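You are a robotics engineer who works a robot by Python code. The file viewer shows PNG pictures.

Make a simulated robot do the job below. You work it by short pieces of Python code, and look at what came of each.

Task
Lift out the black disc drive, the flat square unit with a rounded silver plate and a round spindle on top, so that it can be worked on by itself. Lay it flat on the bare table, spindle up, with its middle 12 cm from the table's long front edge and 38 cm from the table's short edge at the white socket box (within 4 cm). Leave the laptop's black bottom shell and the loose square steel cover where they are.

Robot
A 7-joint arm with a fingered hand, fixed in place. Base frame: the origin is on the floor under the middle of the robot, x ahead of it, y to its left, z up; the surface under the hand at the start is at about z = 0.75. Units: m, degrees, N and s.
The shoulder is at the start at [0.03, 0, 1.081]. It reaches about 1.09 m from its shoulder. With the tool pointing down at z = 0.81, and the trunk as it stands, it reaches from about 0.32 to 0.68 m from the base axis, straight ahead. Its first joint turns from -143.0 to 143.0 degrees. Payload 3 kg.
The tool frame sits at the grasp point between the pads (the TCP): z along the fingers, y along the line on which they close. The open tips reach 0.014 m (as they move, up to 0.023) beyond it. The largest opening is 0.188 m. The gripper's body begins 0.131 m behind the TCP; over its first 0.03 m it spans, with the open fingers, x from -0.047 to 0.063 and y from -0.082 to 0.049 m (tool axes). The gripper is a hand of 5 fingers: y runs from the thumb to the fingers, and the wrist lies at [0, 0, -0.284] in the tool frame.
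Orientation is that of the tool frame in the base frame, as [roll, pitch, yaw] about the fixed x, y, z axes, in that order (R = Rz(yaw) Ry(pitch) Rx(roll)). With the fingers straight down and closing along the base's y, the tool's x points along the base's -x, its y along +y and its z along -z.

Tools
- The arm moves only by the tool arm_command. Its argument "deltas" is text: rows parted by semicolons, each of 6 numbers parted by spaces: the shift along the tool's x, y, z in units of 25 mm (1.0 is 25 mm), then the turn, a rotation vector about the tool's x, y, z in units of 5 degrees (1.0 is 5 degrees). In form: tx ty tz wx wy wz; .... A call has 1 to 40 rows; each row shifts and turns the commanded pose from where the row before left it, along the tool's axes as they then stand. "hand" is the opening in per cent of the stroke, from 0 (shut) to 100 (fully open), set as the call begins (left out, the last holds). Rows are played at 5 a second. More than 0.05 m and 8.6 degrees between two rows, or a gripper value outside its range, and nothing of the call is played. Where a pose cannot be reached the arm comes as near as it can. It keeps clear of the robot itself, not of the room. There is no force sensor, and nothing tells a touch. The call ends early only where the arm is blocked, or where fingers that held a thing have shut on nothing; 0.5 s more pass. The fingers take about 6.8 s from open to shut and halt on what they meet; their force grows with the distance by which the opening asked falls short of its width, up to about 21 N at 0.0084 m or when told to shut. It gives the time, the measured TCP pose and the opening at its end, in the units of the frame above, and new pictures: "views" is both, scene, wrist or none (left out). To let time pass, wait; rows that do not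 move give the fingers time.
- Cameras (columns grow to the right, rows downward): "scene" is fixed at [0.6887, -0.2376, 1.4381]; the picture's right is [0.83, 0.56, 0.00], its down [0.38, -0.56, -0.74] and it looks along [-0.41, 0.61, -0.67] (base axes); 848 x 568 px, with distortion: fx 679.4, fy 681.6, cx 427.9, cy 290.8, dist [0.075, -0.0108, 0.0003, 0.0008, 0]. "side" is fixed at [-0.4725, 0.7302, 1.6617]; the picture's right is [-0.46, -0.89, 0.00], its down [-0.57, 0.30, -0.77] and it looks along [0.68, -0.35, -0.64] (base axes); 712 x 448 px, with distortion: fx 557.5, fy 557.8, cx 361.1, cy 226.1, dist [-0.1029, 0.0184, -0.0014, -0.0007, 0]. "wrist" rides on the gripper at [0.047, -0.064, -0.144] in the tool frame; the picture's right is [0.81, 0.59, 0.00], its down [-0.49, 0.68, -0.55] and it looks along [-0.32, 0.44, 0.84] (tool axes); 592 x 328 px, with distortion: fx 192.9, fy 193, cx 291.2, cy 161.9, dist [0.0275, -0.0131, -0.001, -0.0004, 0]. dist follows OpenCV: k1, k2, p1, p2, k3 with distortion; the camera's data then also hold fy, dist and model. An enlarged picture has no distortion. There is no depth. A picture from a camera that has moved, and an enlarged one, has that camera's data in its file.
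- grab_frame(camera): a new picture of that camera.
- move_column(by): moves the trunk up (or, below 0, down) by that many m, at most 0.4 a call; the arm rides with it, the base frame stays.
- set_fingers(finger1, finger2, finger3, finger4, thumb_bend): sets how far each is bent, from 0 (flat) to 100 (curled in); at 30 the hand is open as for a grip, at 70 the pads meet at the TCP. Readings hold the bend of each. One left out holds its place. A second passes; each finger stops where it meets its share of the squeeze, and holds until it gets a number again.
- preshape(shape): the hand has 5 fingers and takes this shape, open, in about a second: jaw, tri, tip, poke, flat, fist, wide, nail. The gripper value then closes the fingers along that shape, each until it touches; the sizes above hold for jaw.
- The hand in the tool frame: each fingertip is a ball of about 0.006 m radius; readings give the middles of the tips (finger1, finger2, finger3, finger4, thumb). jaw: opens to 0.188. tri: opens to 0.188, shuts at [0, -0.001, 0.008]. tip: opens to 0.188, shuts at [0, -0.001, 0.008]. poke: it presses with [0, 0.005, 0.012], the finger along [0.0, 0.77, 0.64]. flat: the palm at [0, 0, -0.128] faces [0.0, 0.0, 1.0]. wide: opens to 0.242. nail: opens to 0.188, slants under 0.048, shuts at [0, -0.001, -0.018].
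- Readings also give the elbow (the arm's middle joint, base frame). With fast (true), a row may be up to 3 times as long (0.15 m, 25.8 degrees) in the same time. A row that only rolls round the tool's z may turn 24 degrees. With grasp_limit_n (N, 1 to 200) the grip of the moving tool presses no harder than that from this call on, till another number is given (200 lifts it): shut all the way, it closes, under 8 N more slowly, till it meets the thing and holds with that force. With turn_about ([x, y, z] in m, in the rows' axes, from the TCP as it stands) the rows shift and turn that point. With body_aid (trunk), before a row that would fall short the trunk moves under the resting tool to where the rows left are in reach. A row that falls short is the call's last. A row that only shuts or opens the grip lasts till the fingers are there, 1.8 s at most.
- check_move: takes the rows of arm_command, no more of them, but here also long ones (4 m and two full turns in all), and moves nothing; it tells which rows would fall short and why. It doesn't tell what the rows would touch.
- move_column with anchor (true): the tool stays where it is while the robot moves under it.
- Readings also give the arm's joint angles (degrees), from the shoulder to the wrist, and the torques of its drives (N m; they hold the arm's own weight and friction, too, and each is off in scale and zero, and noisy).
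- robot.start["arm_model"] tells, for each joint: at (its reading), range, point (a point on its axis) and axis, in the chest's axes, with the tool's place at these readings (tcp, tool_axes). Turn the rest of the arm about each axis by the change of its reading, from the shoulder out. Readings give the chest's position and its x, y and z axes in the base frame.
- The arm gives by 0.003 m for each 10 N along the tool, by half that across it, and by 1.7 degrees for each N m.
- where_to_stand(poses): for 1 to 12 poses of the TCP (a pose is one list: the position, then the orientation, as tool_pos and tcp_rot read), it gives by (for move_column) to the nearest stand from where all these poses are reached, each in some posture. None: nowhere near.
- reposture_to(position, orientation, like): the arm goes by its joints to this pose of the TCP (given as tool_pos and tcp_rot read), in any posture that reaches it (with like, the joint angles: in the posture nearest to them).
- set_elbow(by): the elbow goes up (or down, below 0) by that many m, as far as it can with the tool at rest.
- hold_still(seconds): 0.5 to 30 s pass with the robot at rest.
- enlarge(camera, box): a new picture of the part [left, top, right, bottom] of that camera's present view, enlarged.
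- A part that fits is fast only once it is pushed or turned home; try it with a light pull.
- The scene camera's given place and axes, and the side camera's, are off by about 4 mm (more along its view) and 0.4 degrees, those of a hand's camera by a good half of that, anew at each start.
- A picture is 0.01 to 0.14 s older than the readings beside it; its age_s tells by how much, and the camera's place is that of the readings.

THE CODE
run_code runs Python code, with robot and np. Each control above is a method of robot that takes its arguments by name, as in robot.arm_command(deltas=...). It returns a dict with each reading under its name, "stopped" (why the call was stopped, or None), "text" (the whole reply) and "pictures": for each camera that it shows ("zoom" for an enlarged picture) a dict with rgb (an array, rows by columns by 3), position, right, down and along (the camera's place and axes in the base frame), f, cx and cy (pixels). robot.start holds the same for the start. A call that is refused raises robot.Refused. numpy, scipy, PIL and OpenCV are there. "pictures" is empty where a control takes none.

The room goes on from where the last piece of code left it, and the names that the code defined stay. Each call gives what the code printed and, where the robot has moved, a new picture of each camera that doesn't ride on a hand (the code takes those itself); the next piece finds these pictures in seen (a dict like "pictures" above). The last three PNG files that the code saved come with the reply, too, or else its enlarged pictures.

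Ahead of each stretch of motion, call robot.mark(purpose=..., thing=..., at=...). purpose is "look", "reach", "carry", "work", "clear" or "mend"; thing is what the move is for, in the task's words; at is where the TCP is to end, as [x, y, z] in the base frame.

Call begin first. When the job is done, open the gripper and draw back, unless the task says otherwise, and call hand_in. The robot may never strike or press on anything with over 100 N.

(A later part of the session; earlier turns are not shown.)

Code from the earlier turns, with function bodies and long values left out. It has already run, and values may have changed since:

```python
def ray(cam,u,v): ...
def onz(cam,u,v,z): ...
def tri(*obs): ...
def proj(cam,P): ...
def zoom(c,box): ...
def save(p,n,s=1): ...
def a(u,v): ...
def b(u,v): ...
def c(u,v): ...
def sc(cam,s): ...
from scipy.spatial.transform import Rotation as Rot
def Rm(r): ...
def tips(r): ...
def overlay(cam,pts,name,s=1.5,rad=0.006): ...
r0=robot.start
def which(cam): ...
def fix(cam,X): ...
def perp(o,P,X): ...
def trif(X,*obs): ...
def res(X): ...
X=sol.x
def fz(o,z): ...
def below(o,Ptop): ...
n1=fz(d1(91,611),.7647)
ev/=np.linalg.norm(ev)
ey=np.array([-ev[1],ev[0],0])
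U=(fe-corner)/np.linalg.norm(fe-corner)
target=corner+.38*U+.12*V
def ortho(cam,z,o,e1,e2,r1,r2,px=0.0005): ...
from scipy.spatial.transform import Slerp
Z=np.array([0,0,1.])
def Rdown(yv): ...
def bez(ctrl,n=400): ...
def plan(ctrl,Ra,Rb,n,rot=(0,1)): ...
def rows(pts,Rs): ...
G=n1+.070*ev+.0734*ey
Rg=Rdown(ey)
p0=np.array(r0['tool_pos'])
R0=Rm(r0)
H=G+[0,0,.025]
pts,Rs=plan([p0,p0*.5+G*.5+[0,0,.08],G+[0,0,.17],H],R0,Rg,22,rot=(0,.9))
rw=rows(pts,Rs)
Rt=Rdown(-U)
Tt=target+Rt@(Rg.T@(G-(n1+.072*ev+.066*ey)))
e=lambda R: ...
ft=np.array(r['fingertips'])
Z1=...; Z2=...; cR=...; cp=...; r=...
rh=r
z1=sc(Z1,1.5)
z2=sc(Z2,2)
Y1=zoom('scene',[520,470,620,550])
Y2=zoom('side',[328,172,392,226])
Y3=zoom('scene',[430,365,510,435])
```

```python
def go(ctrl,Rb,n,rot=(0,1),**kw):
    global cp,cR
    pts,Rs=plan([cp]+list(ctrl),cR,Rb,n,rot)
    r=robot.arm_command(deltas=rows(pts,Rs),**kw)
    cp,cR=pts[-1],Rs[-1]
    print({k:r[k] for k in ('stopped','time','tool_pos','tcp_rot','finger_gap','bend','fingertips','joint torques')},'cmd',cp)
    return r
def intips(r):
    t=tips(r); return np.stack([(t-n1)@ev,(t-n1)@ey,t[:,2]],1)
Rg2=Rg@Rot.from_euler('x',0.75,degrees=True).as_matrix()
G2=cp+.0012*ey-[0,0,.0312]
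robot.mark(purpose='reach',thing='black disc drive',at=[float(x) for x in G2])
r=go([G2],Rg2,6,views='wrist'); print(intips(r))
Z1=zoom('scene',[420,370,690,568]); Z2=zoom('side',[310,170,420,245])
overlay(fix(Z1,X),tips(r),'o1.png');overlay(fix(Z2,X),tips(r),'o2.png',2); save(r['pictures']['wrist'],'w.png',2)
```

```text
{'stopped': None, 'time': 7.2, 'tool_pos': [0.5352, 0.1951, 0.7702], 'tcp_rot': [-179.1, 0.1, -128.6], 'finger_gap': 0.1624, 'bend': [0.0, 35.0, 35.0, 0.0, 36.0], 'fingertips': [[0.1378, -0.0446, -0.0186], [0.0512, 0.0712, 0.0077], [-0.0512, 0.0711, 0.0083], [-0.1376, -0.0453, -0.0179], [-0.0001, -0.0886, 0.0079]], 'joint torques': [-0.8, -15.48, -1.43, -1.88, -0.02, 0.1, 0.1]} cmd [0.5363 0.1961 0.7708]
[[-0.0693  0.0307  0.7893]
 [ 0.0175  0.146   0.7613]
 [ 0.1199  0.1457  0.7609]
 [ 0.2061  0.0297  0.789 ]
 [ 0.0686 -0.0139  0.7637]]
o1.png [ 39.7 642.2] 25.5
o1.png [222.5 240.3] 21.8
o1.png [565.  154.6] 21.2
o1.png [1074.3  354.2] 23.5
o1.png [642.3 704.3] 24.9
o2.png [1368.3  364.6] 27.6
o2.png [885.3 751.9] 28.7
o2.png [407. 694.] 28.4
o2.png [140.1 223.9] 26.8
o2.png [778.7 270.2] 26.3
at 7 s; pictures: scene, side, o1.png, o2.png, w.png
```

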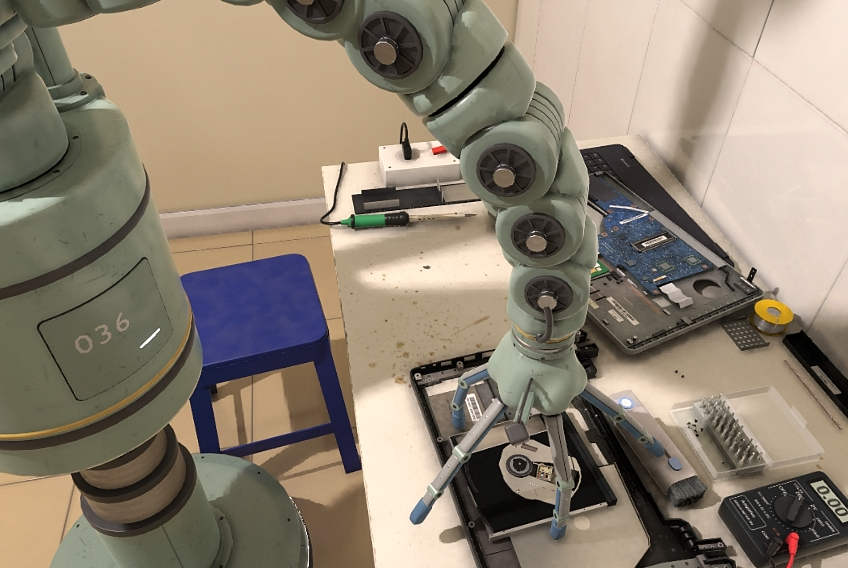

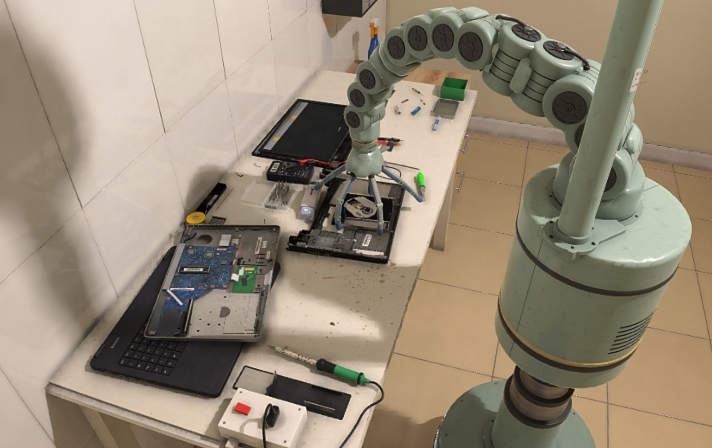

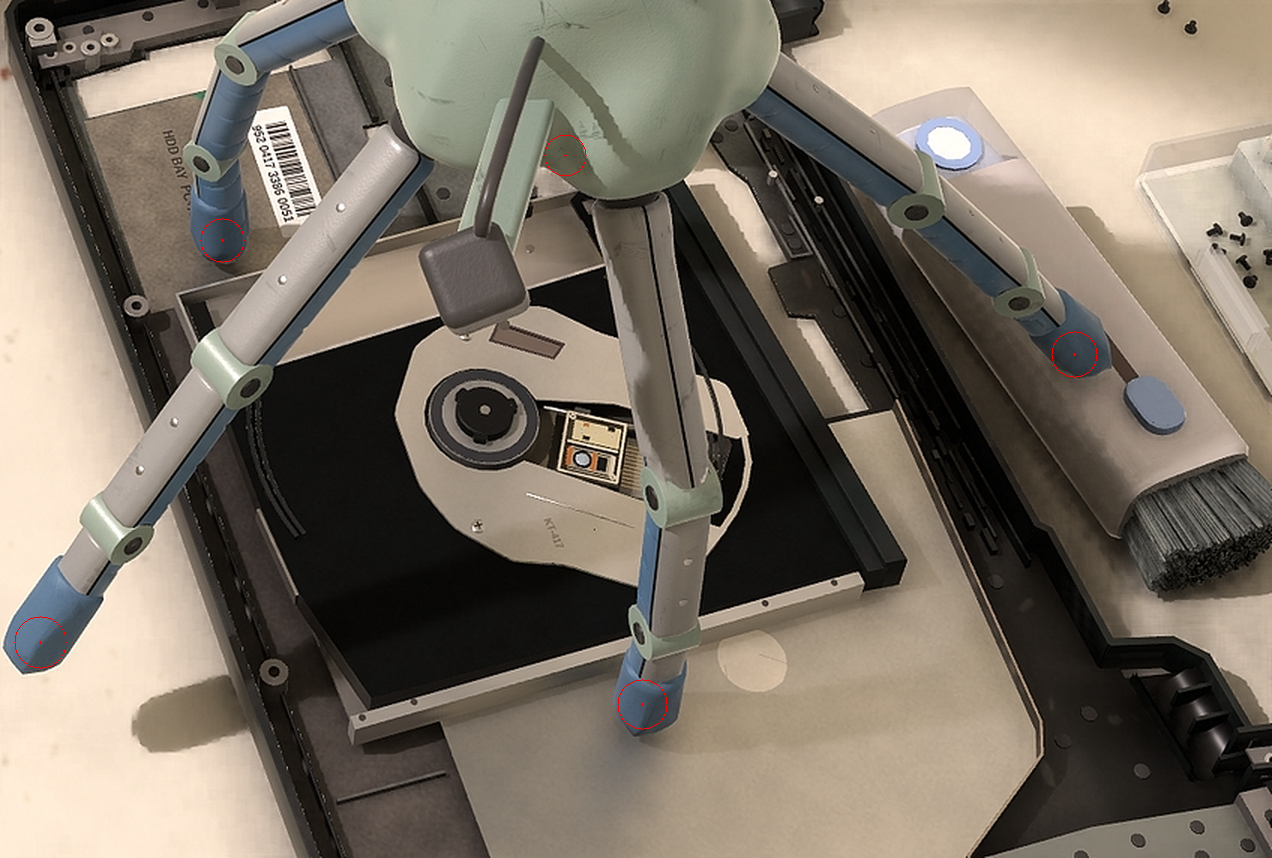

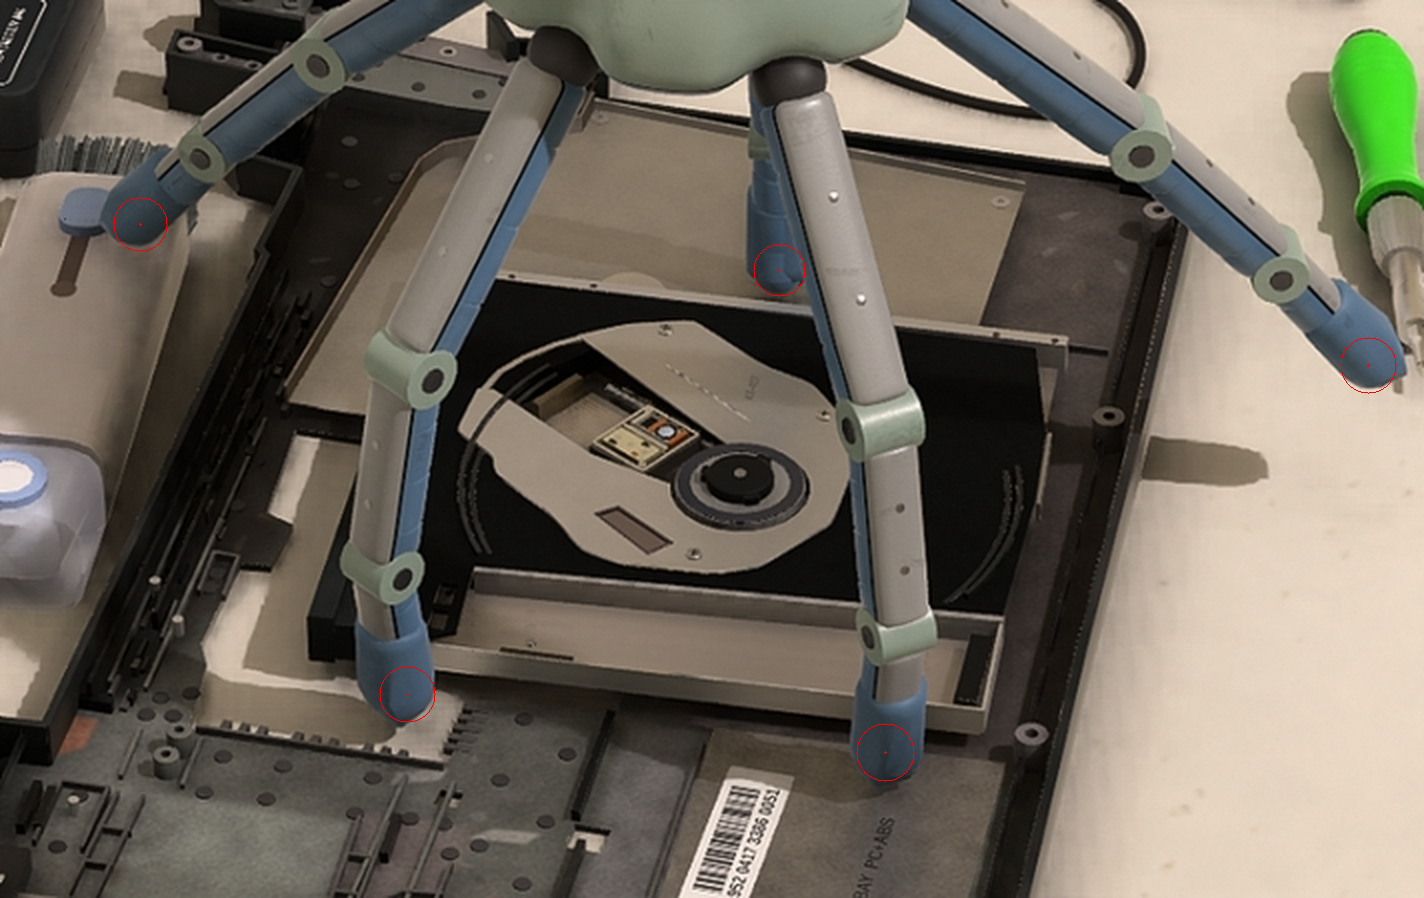

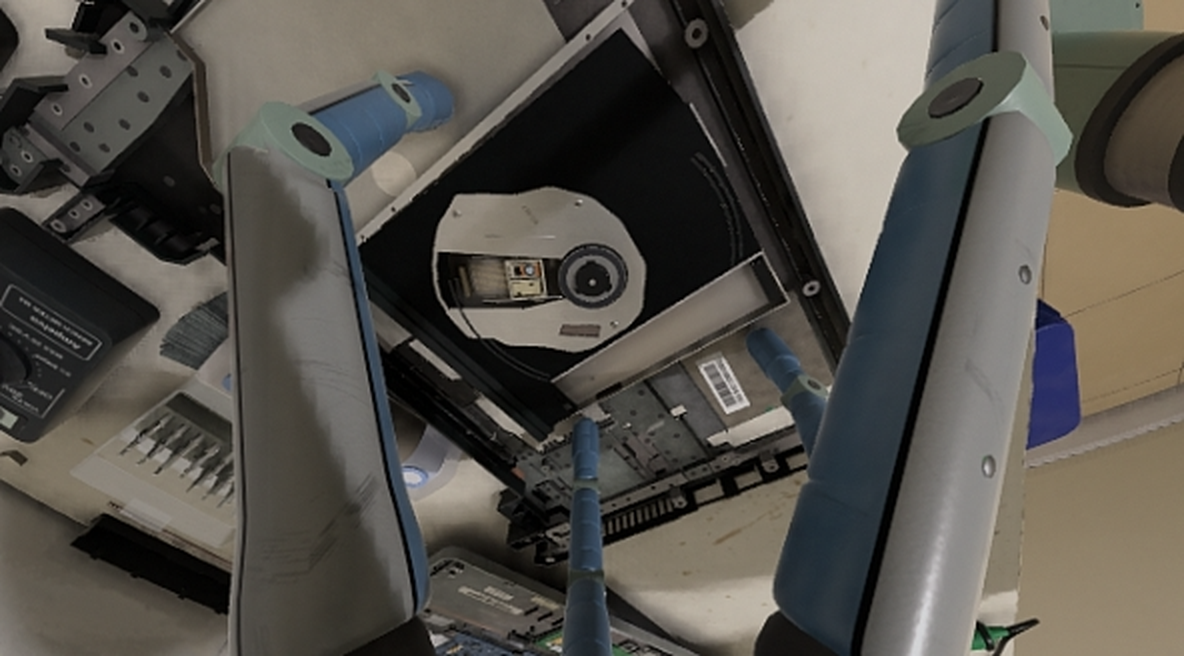

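```python
rg=r
Y4=zoom('scene',[520,485,620,565]); Y5=zoom('side',[345,175,395,210])
overlay(fix(Y4,X),tips(r)[[4]],'o1.png');overlay(fix(Y5,X),tips(r)[[4]],'o2.png',2)
z1n=sc(Z1,1.5);z2n=sc(Z2,2)
for n,(o,nw) in {'f4 dist':((z1(1031,293),z2(228,94)),(z1n(1018,303),z2n(199,158))),'f1 dist':((z1(201,517),z2(1254,205)),(z1n(132,546),z2n(1280,280))),'f1 mid':((z1(313,369),z2(1122,83)),(z1n(250,387),z2n(1140,156))),'f2 dist':((z1(262,161),z2(862,531)),(z1n(198,162),z2n(866,636)))}.items():
    print(n,trif(X,*o),trif(X,*nw)-trif(X,*o))
print(tips(rg)-tips(rh))
```

```text
o1.png [489.7 511.8] 61.9
o2.png [727.9 449.9] 56.4
f4 dist [0.6428 0.2633 0.8422] [-0.0016  0.0011 -0.0301]
f1 dist [0.4958 0.0781 0.8431] [-0.0017  0.0015 -0.0304]
f1 mid [0.5075 0.1082 0.8792] [-0.0023  0.002  -0.0305]
f2 dist [0.4449 0.1998 0.8263] [-0.0014  0.0014 -0.0324]
[[-0.0032  0.0007 -0.0308]
 [-0.0028  0.0004 -0.0329]
 [-0.0028  0.0004 -0.0327]
 [-0.0032  0.0007 -0.0303]
 [-0.0028  0.0004 -0.0297]]
at 7 s; pictures: o1.png, o2.png
```

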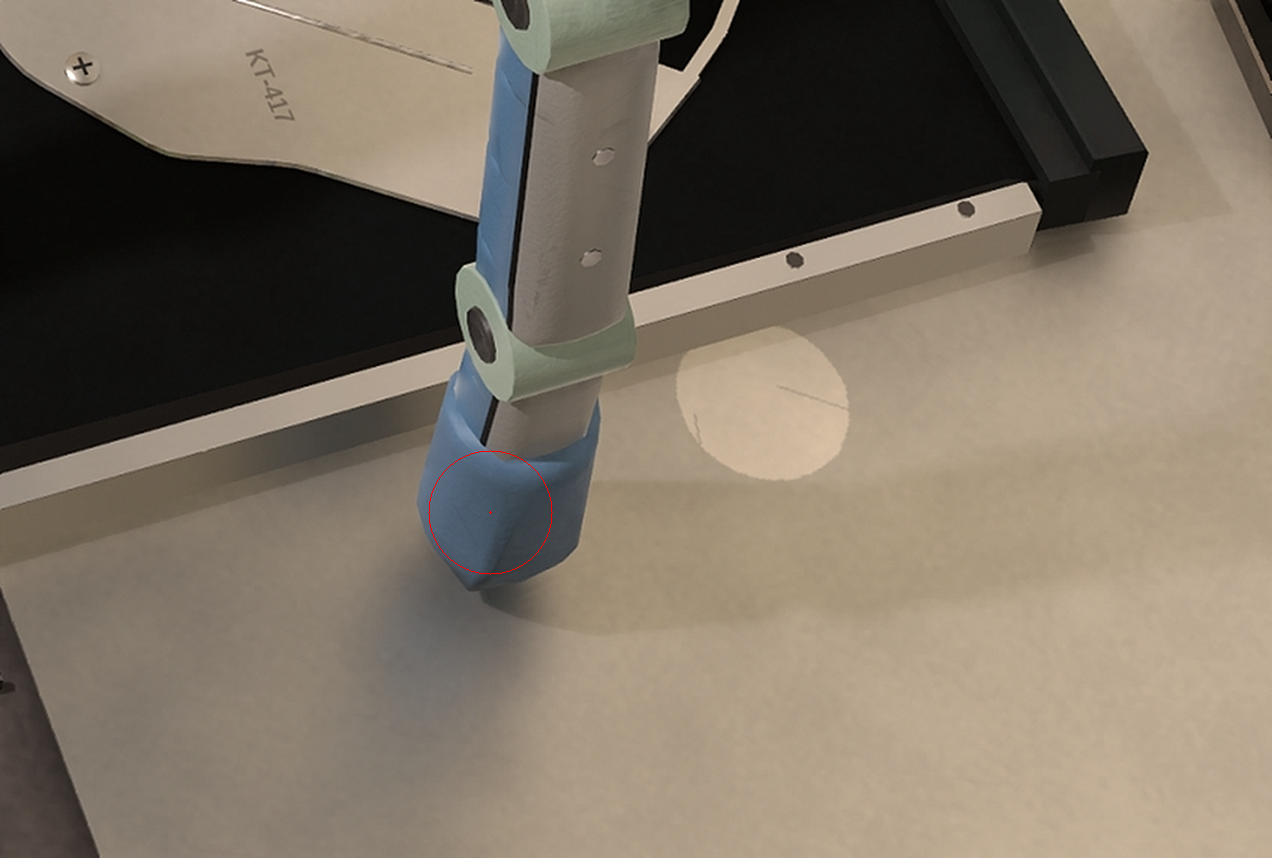

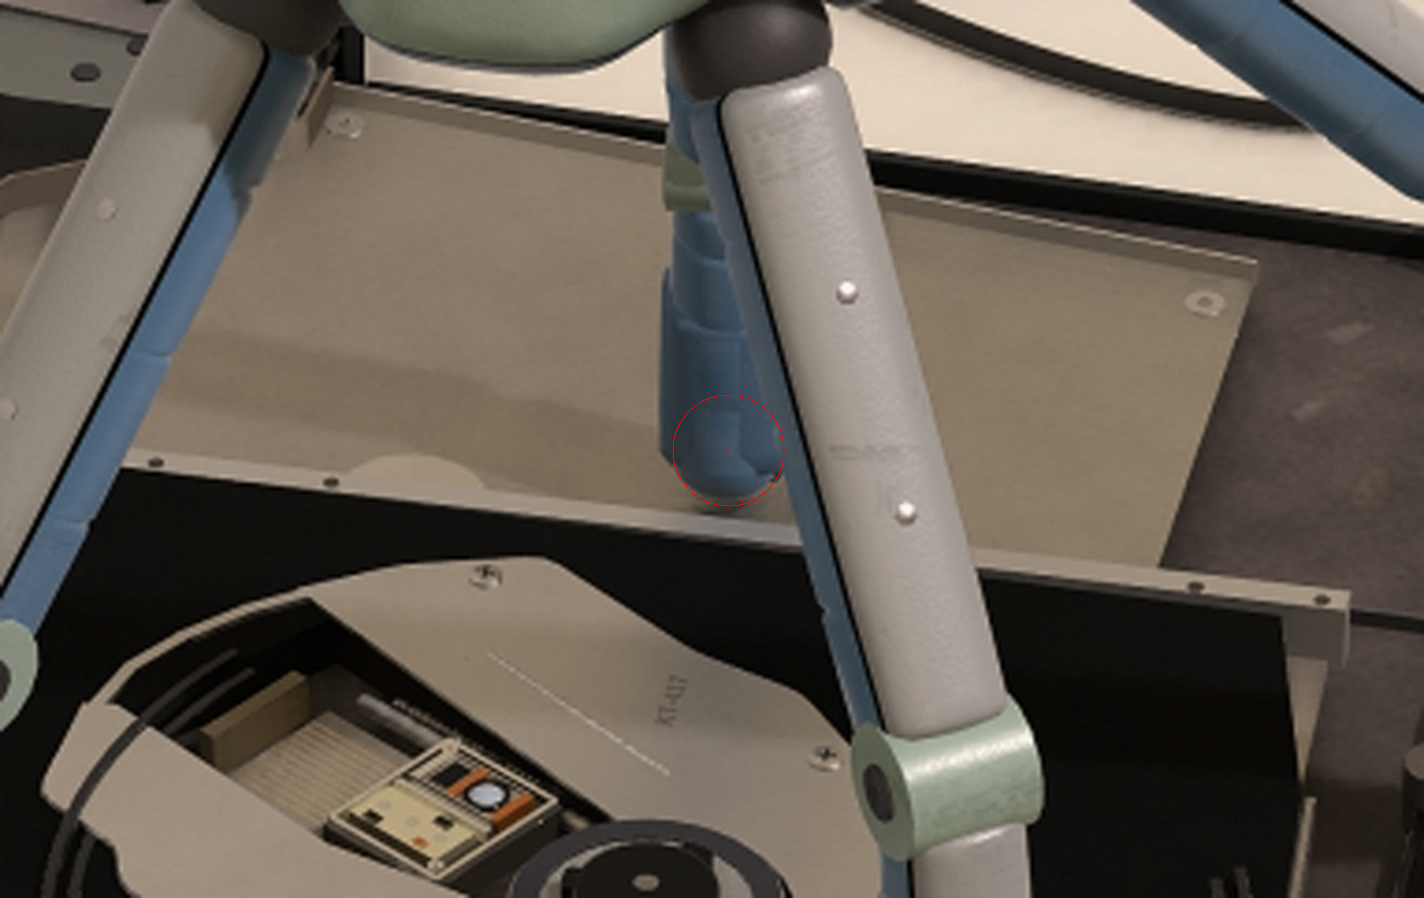

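```python
r=robot.arm_command(deltas='0 0 0 0 0 0',hand=0,grasp_limit_n=12,views='wrist'); print(r['text']); print(intips(r))
Z3=zoom('scene',[420,370,690,568]); Z4=zoom('side',[310,170,420,245])
overlay(fix(Z3,X),tips(r),'o1.png');overlay(fix(Z4,X),tips(r),'o2.png',2); save(r['pictures']['wrist'],'w.png',2)
```

```text
time: 9.0
tool_pos: [0.5362, 0.1942, 0.7724]
tcp_rot: [-178.8, 0.0, -128.7]
finger_gap: 0.1382
shape: tri
bend: [11.0, 41.0, 41.0, 12.0, 40.0]
fingertips: [[0.1208, -0.0386, -0.005], [0.0443, 0.0605, 0.0081], [-0.0446, 0.06, 0.0082], [-0.1207, -0.0388, -0.0036], [-0.0007, -0.0802, 0.007]]
joint angles: [-30.6, 25.1, 7.4, 15.5, -6.8, 13.9, -120.1]
joint torques: [-0.22, -13.94, -1.33, -1.54, -0.15, 0.0, 0.07]
elbow: [0.4145, 0.1553, 1.2535]
joints allow a turn about the tool's z of: [310.0, -50.0]
trunk travel left (down, up): [-0.189, 0.301]
chest position: [-0.0004, 0.0007, 1.1657]
chest axes: [[1.0, 0.0, 0.0001], [0.0, 1.0, 0.0], [-0.0001, 0.0, 1.0]]
[[-0.0524  0.0354  0.7782]
 [ 0.0244  0.1339  0.763 ]
 [ 0.1133  0.1332  0.7629]
 [ 0.1891  0.0344  0.7768]
 [ 0.0689 -0.0068  0.7671]]
o1.png [101.8 629.6] 25.0
o1.png [261.2 265. ] 22.0
o1.png [562.5 190. ] 21.5
o1.png [995.5 383.1] 23.3
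o1.png [633.1 670.9] 24.8
o2.png [1285.5  409. ] 27.5
o2.png [862.4 705.2] 28.5
o2.png [450. 653.] 28.3
o2.png [211.4 288.9] 26.8
o2.png [771.8 276. ] 26.5
at 9 s; pictures: scene, side, o1.png, o2.png, w.png
```

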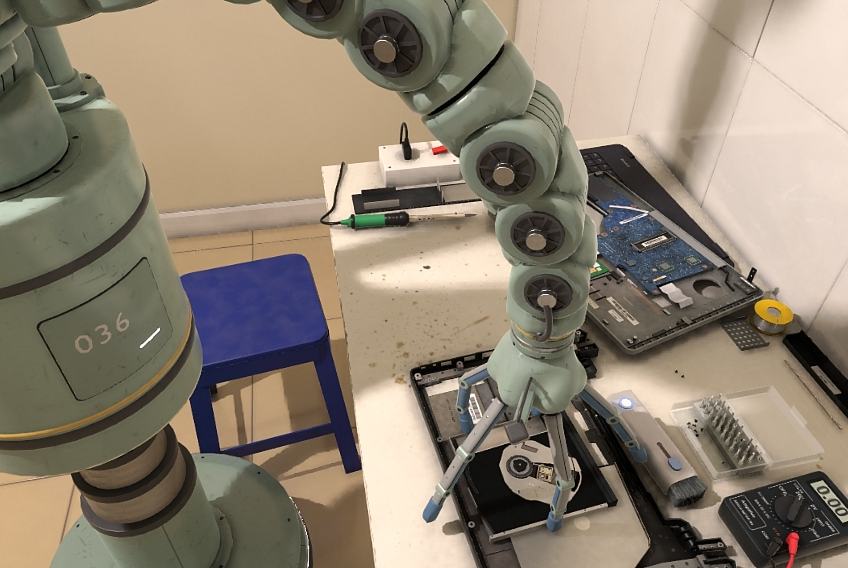

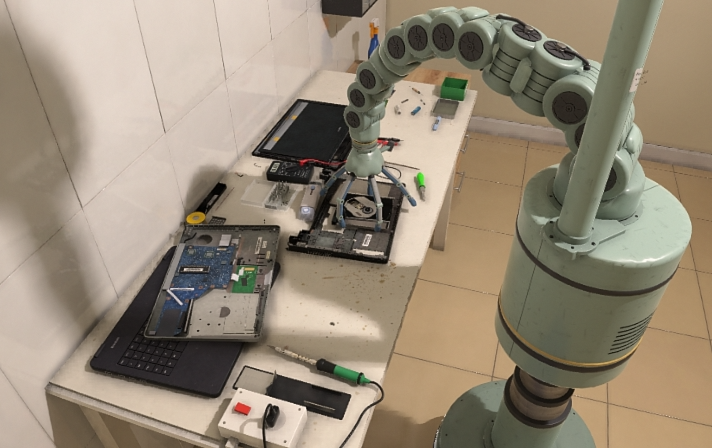

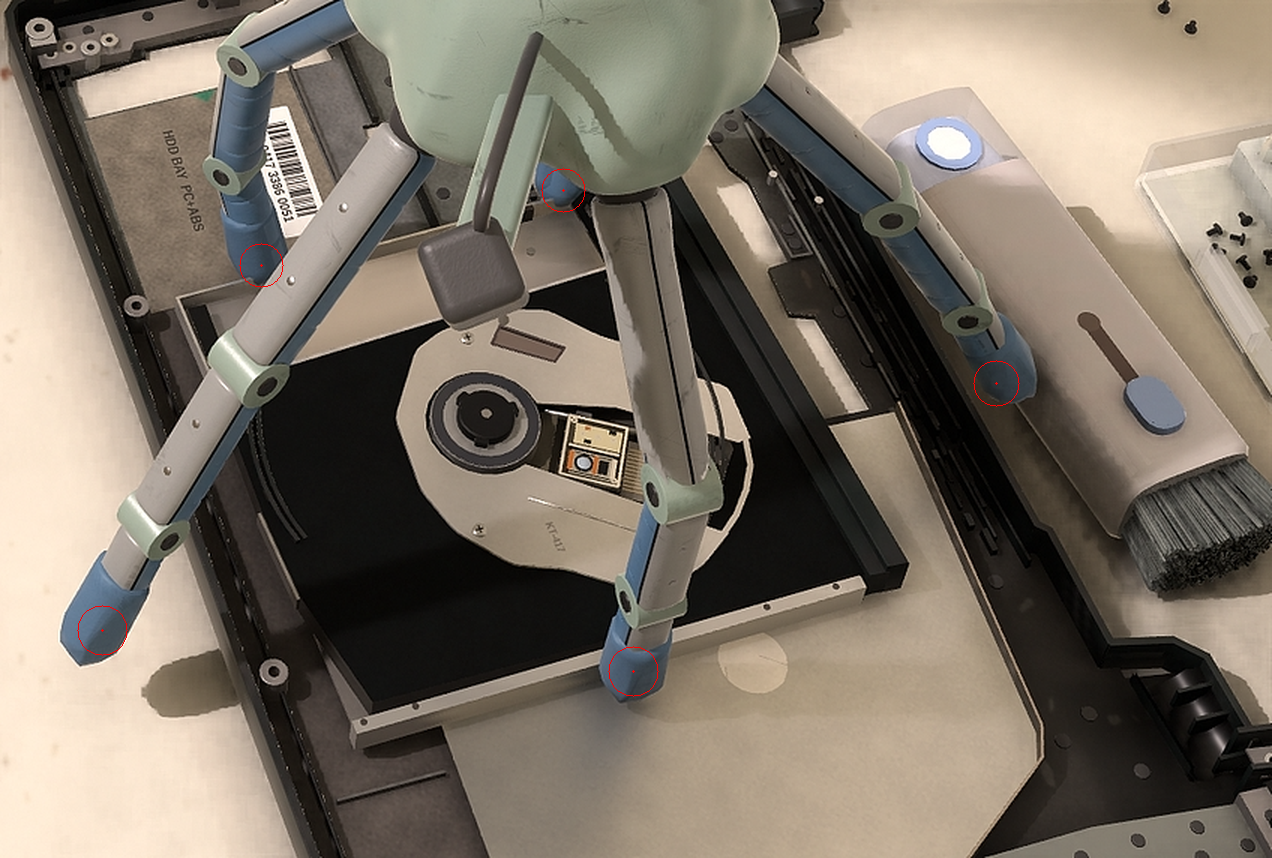

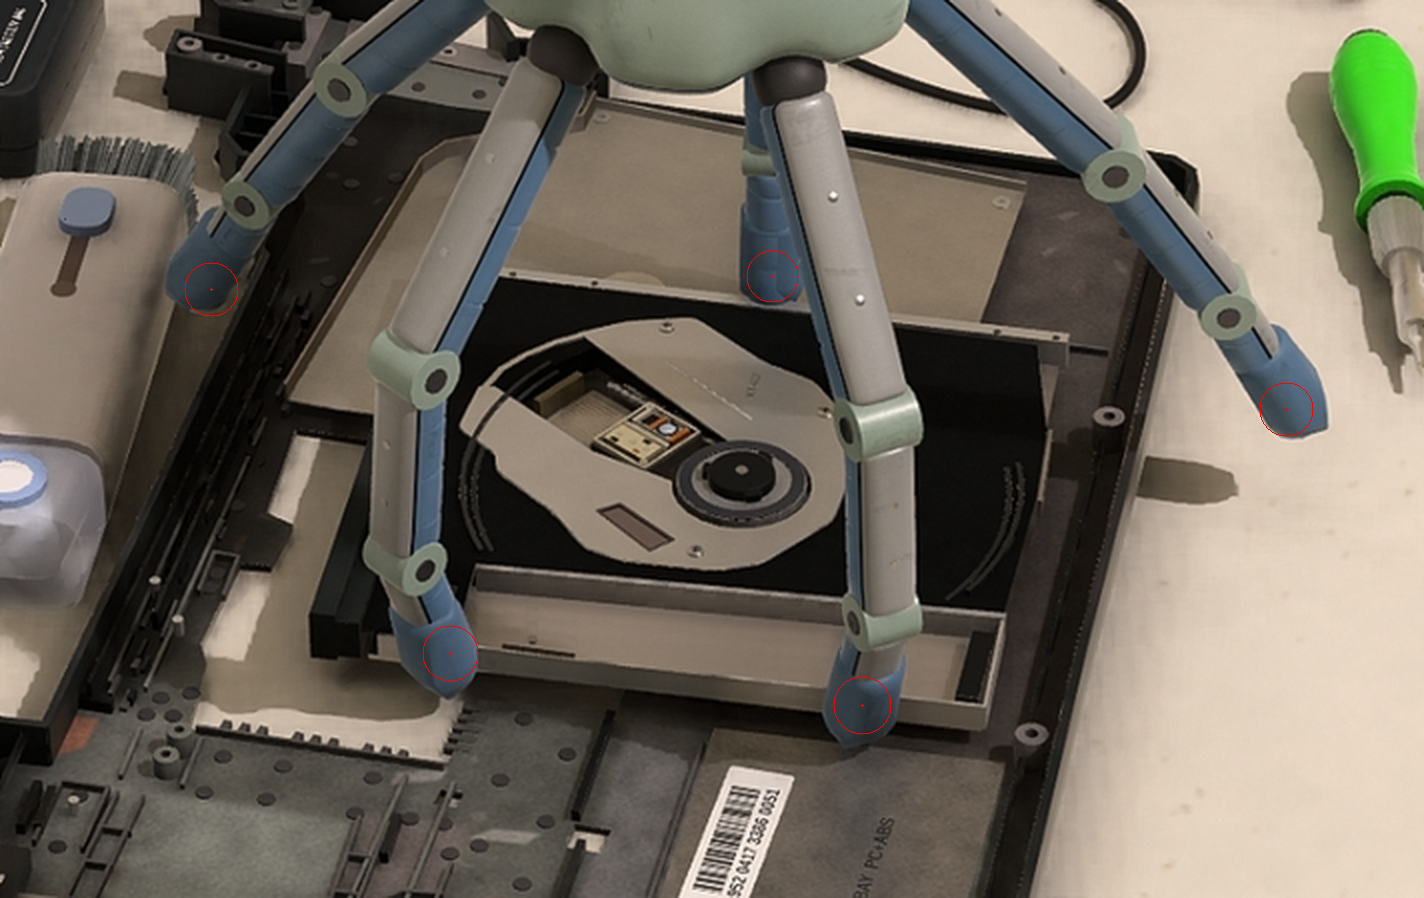

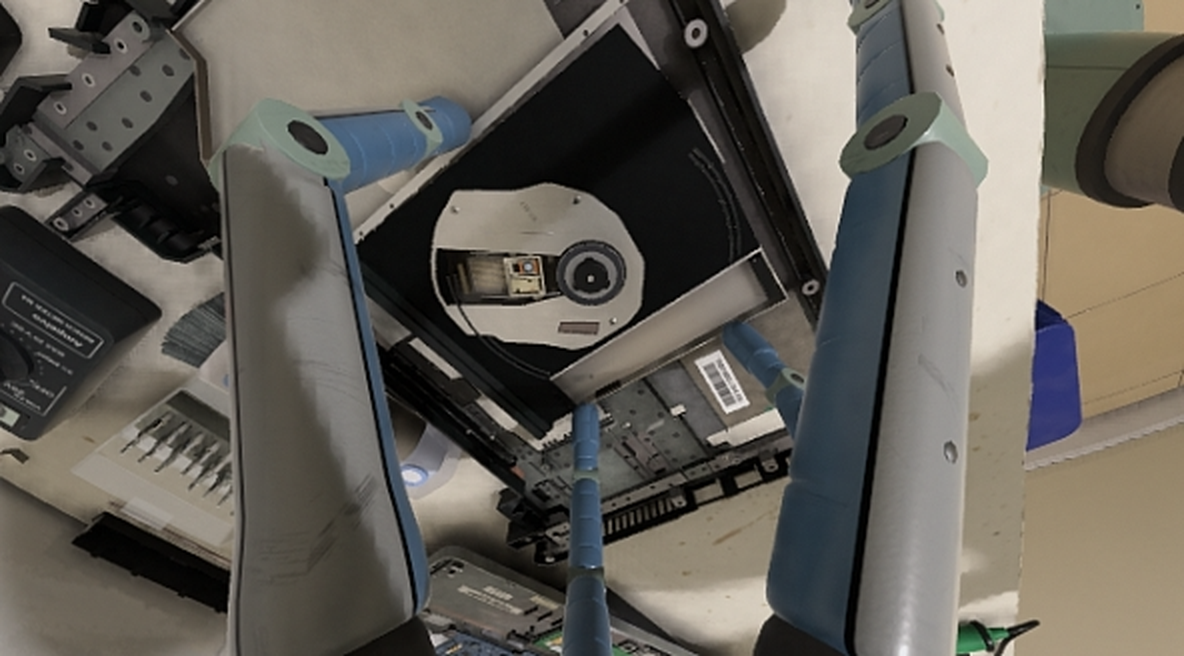

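```python
rc=r
Y6=zoom('scene',[520,485,620,565]); Y7=zoom('side',[345,175,395,210]); Y8=zoom('side',[328,200,392,240])
overlay(fix(Y6,X),tips(r)[[4]],'o1.png');overlay(fix(Y7,X),tips(r)[[4]],'o2.png',2);overlay(fix(Y8,X),tips(r)[[1,2]],'o3.png',2)
g=robot.grab_frame(camera='wrist'); print(g['text'])
```

```text
o1.png [466.9 428.7] 61.7
o2.png [713.1 462.3] 56.7
o3.png [1103.7  646.7] 53.0
o3.png [337.  549.7] 52.5
taken
at 9 s; pictures: o1.png, o2.png, o3.png
```

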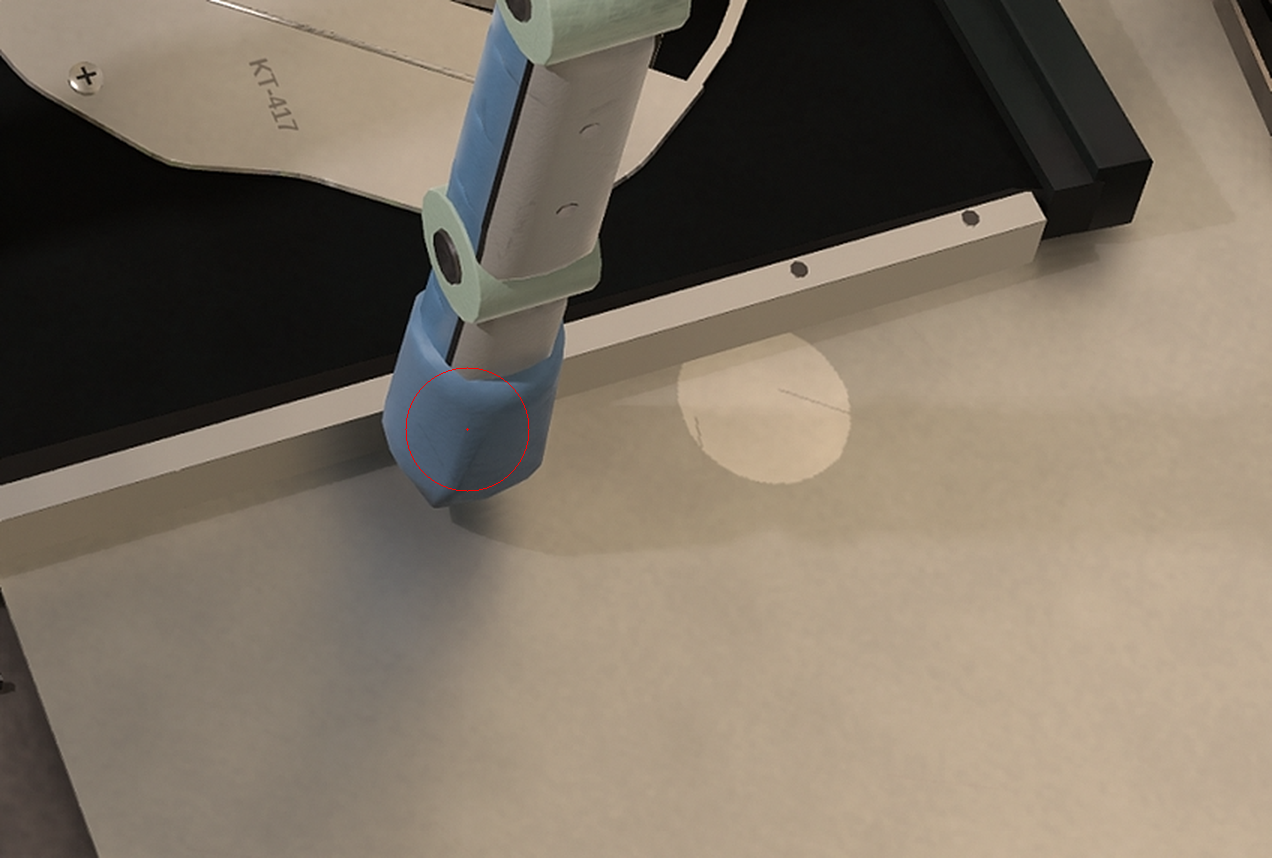

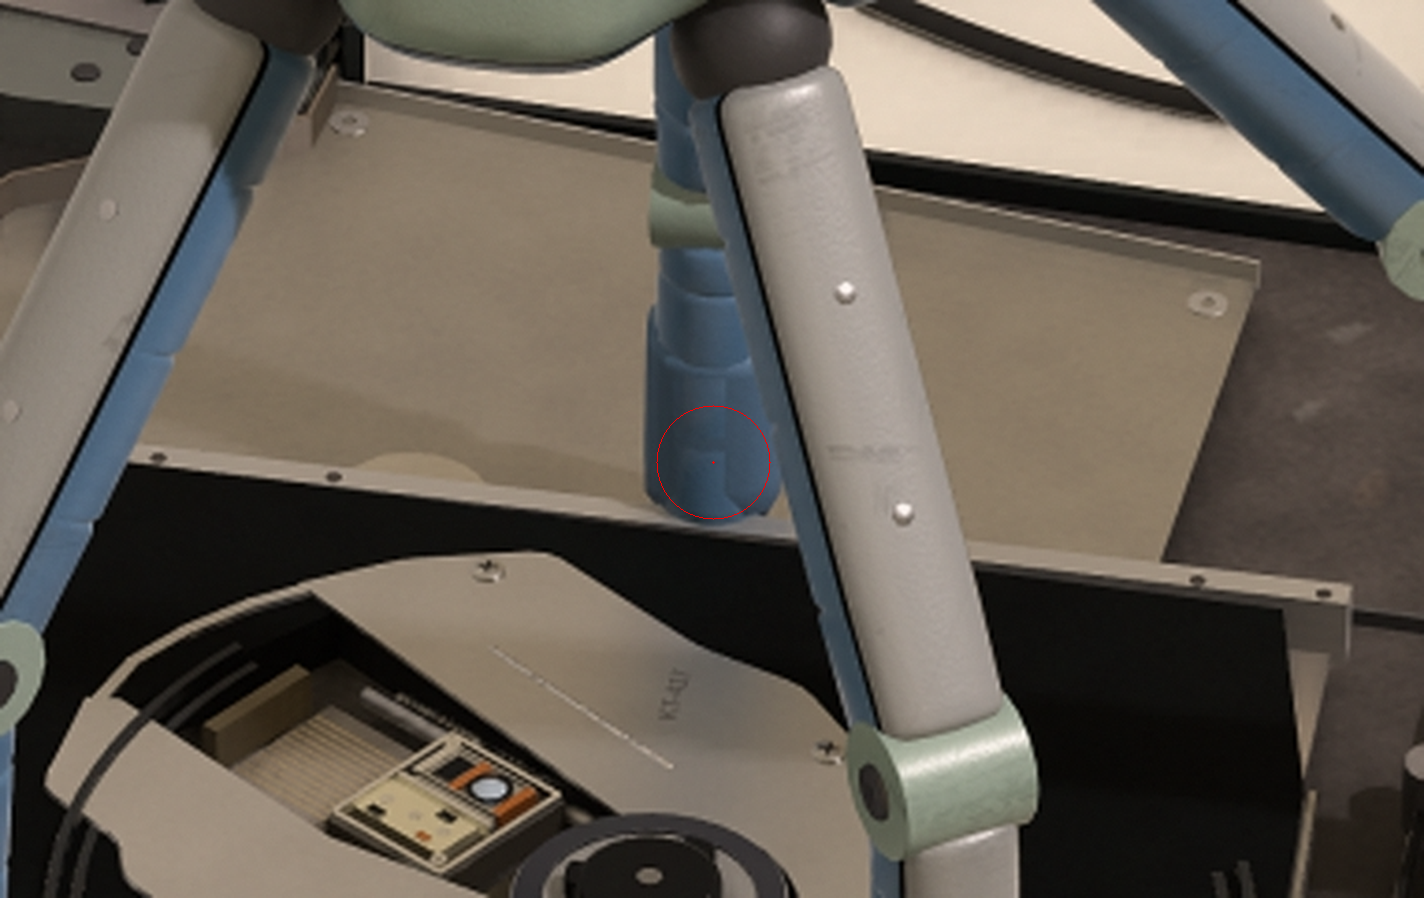

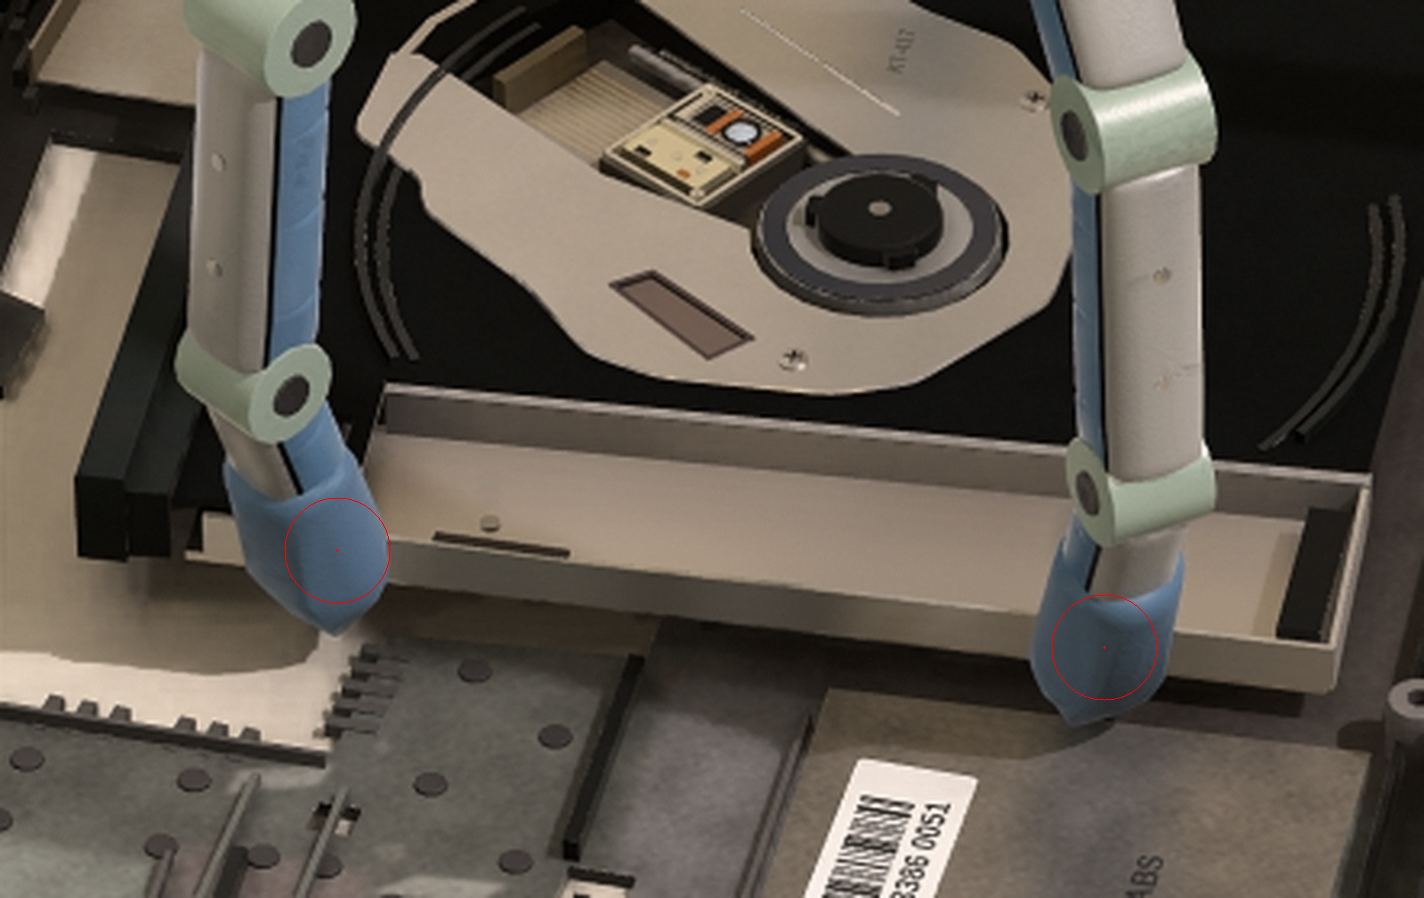

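```python
robot.mark(purpose='carry',thing='black disc drive',at=[float(Tt[0]),float(Tt[1]),0.765])
r=go([cp+[0,0,.016]],cR,5,views='wrist'); print(intips(r))
Z5=zoom('scene',[420,370,690,568]); Z6=zoom('side',[320,175,410,235])
save(Z5,'o1.png',1.5);save(Z6,'o2.png',2); save(r['pictures']['wrist'],'w.png',2)
```

```text
{'stopped': None, 'time': 10.5, 'tool_pos': [0.5358, 0.1949, 0.7884], 'tcp_rot': [-179.2, 0.1, -128.7], 'finger_gap': 0.1423, 'bend': [25.0, 43.0, 42.0, 25.0, 38.0], 'fingertips': [[0.103, -0.033, 0.0051], [0.0406, 0.0573, 0.0078], [-0.0422, 0.0578, 0.0078], [-0.1026, -0.0336, 0.0049], [0.0007, -0.0764, 0.0086]], 'joint torques': [-0.79, -16.94, -1.72, -2.79, 0.06, 0.03, -0.03]} cmd [0.5363 0.1961 0.7868]
[[-0.0343  0.0415  0.7836]
 [ 0.0284  0.1316  0.7797]
 [ 0.1112  0.1318  0.7799]
 [ 0.1713  0.0403  0.7841]
 [ 0.0679 -0.0023  0.7809]]
at 11 s; pictures: scene, side, o1.png, o2.png, w.png
```

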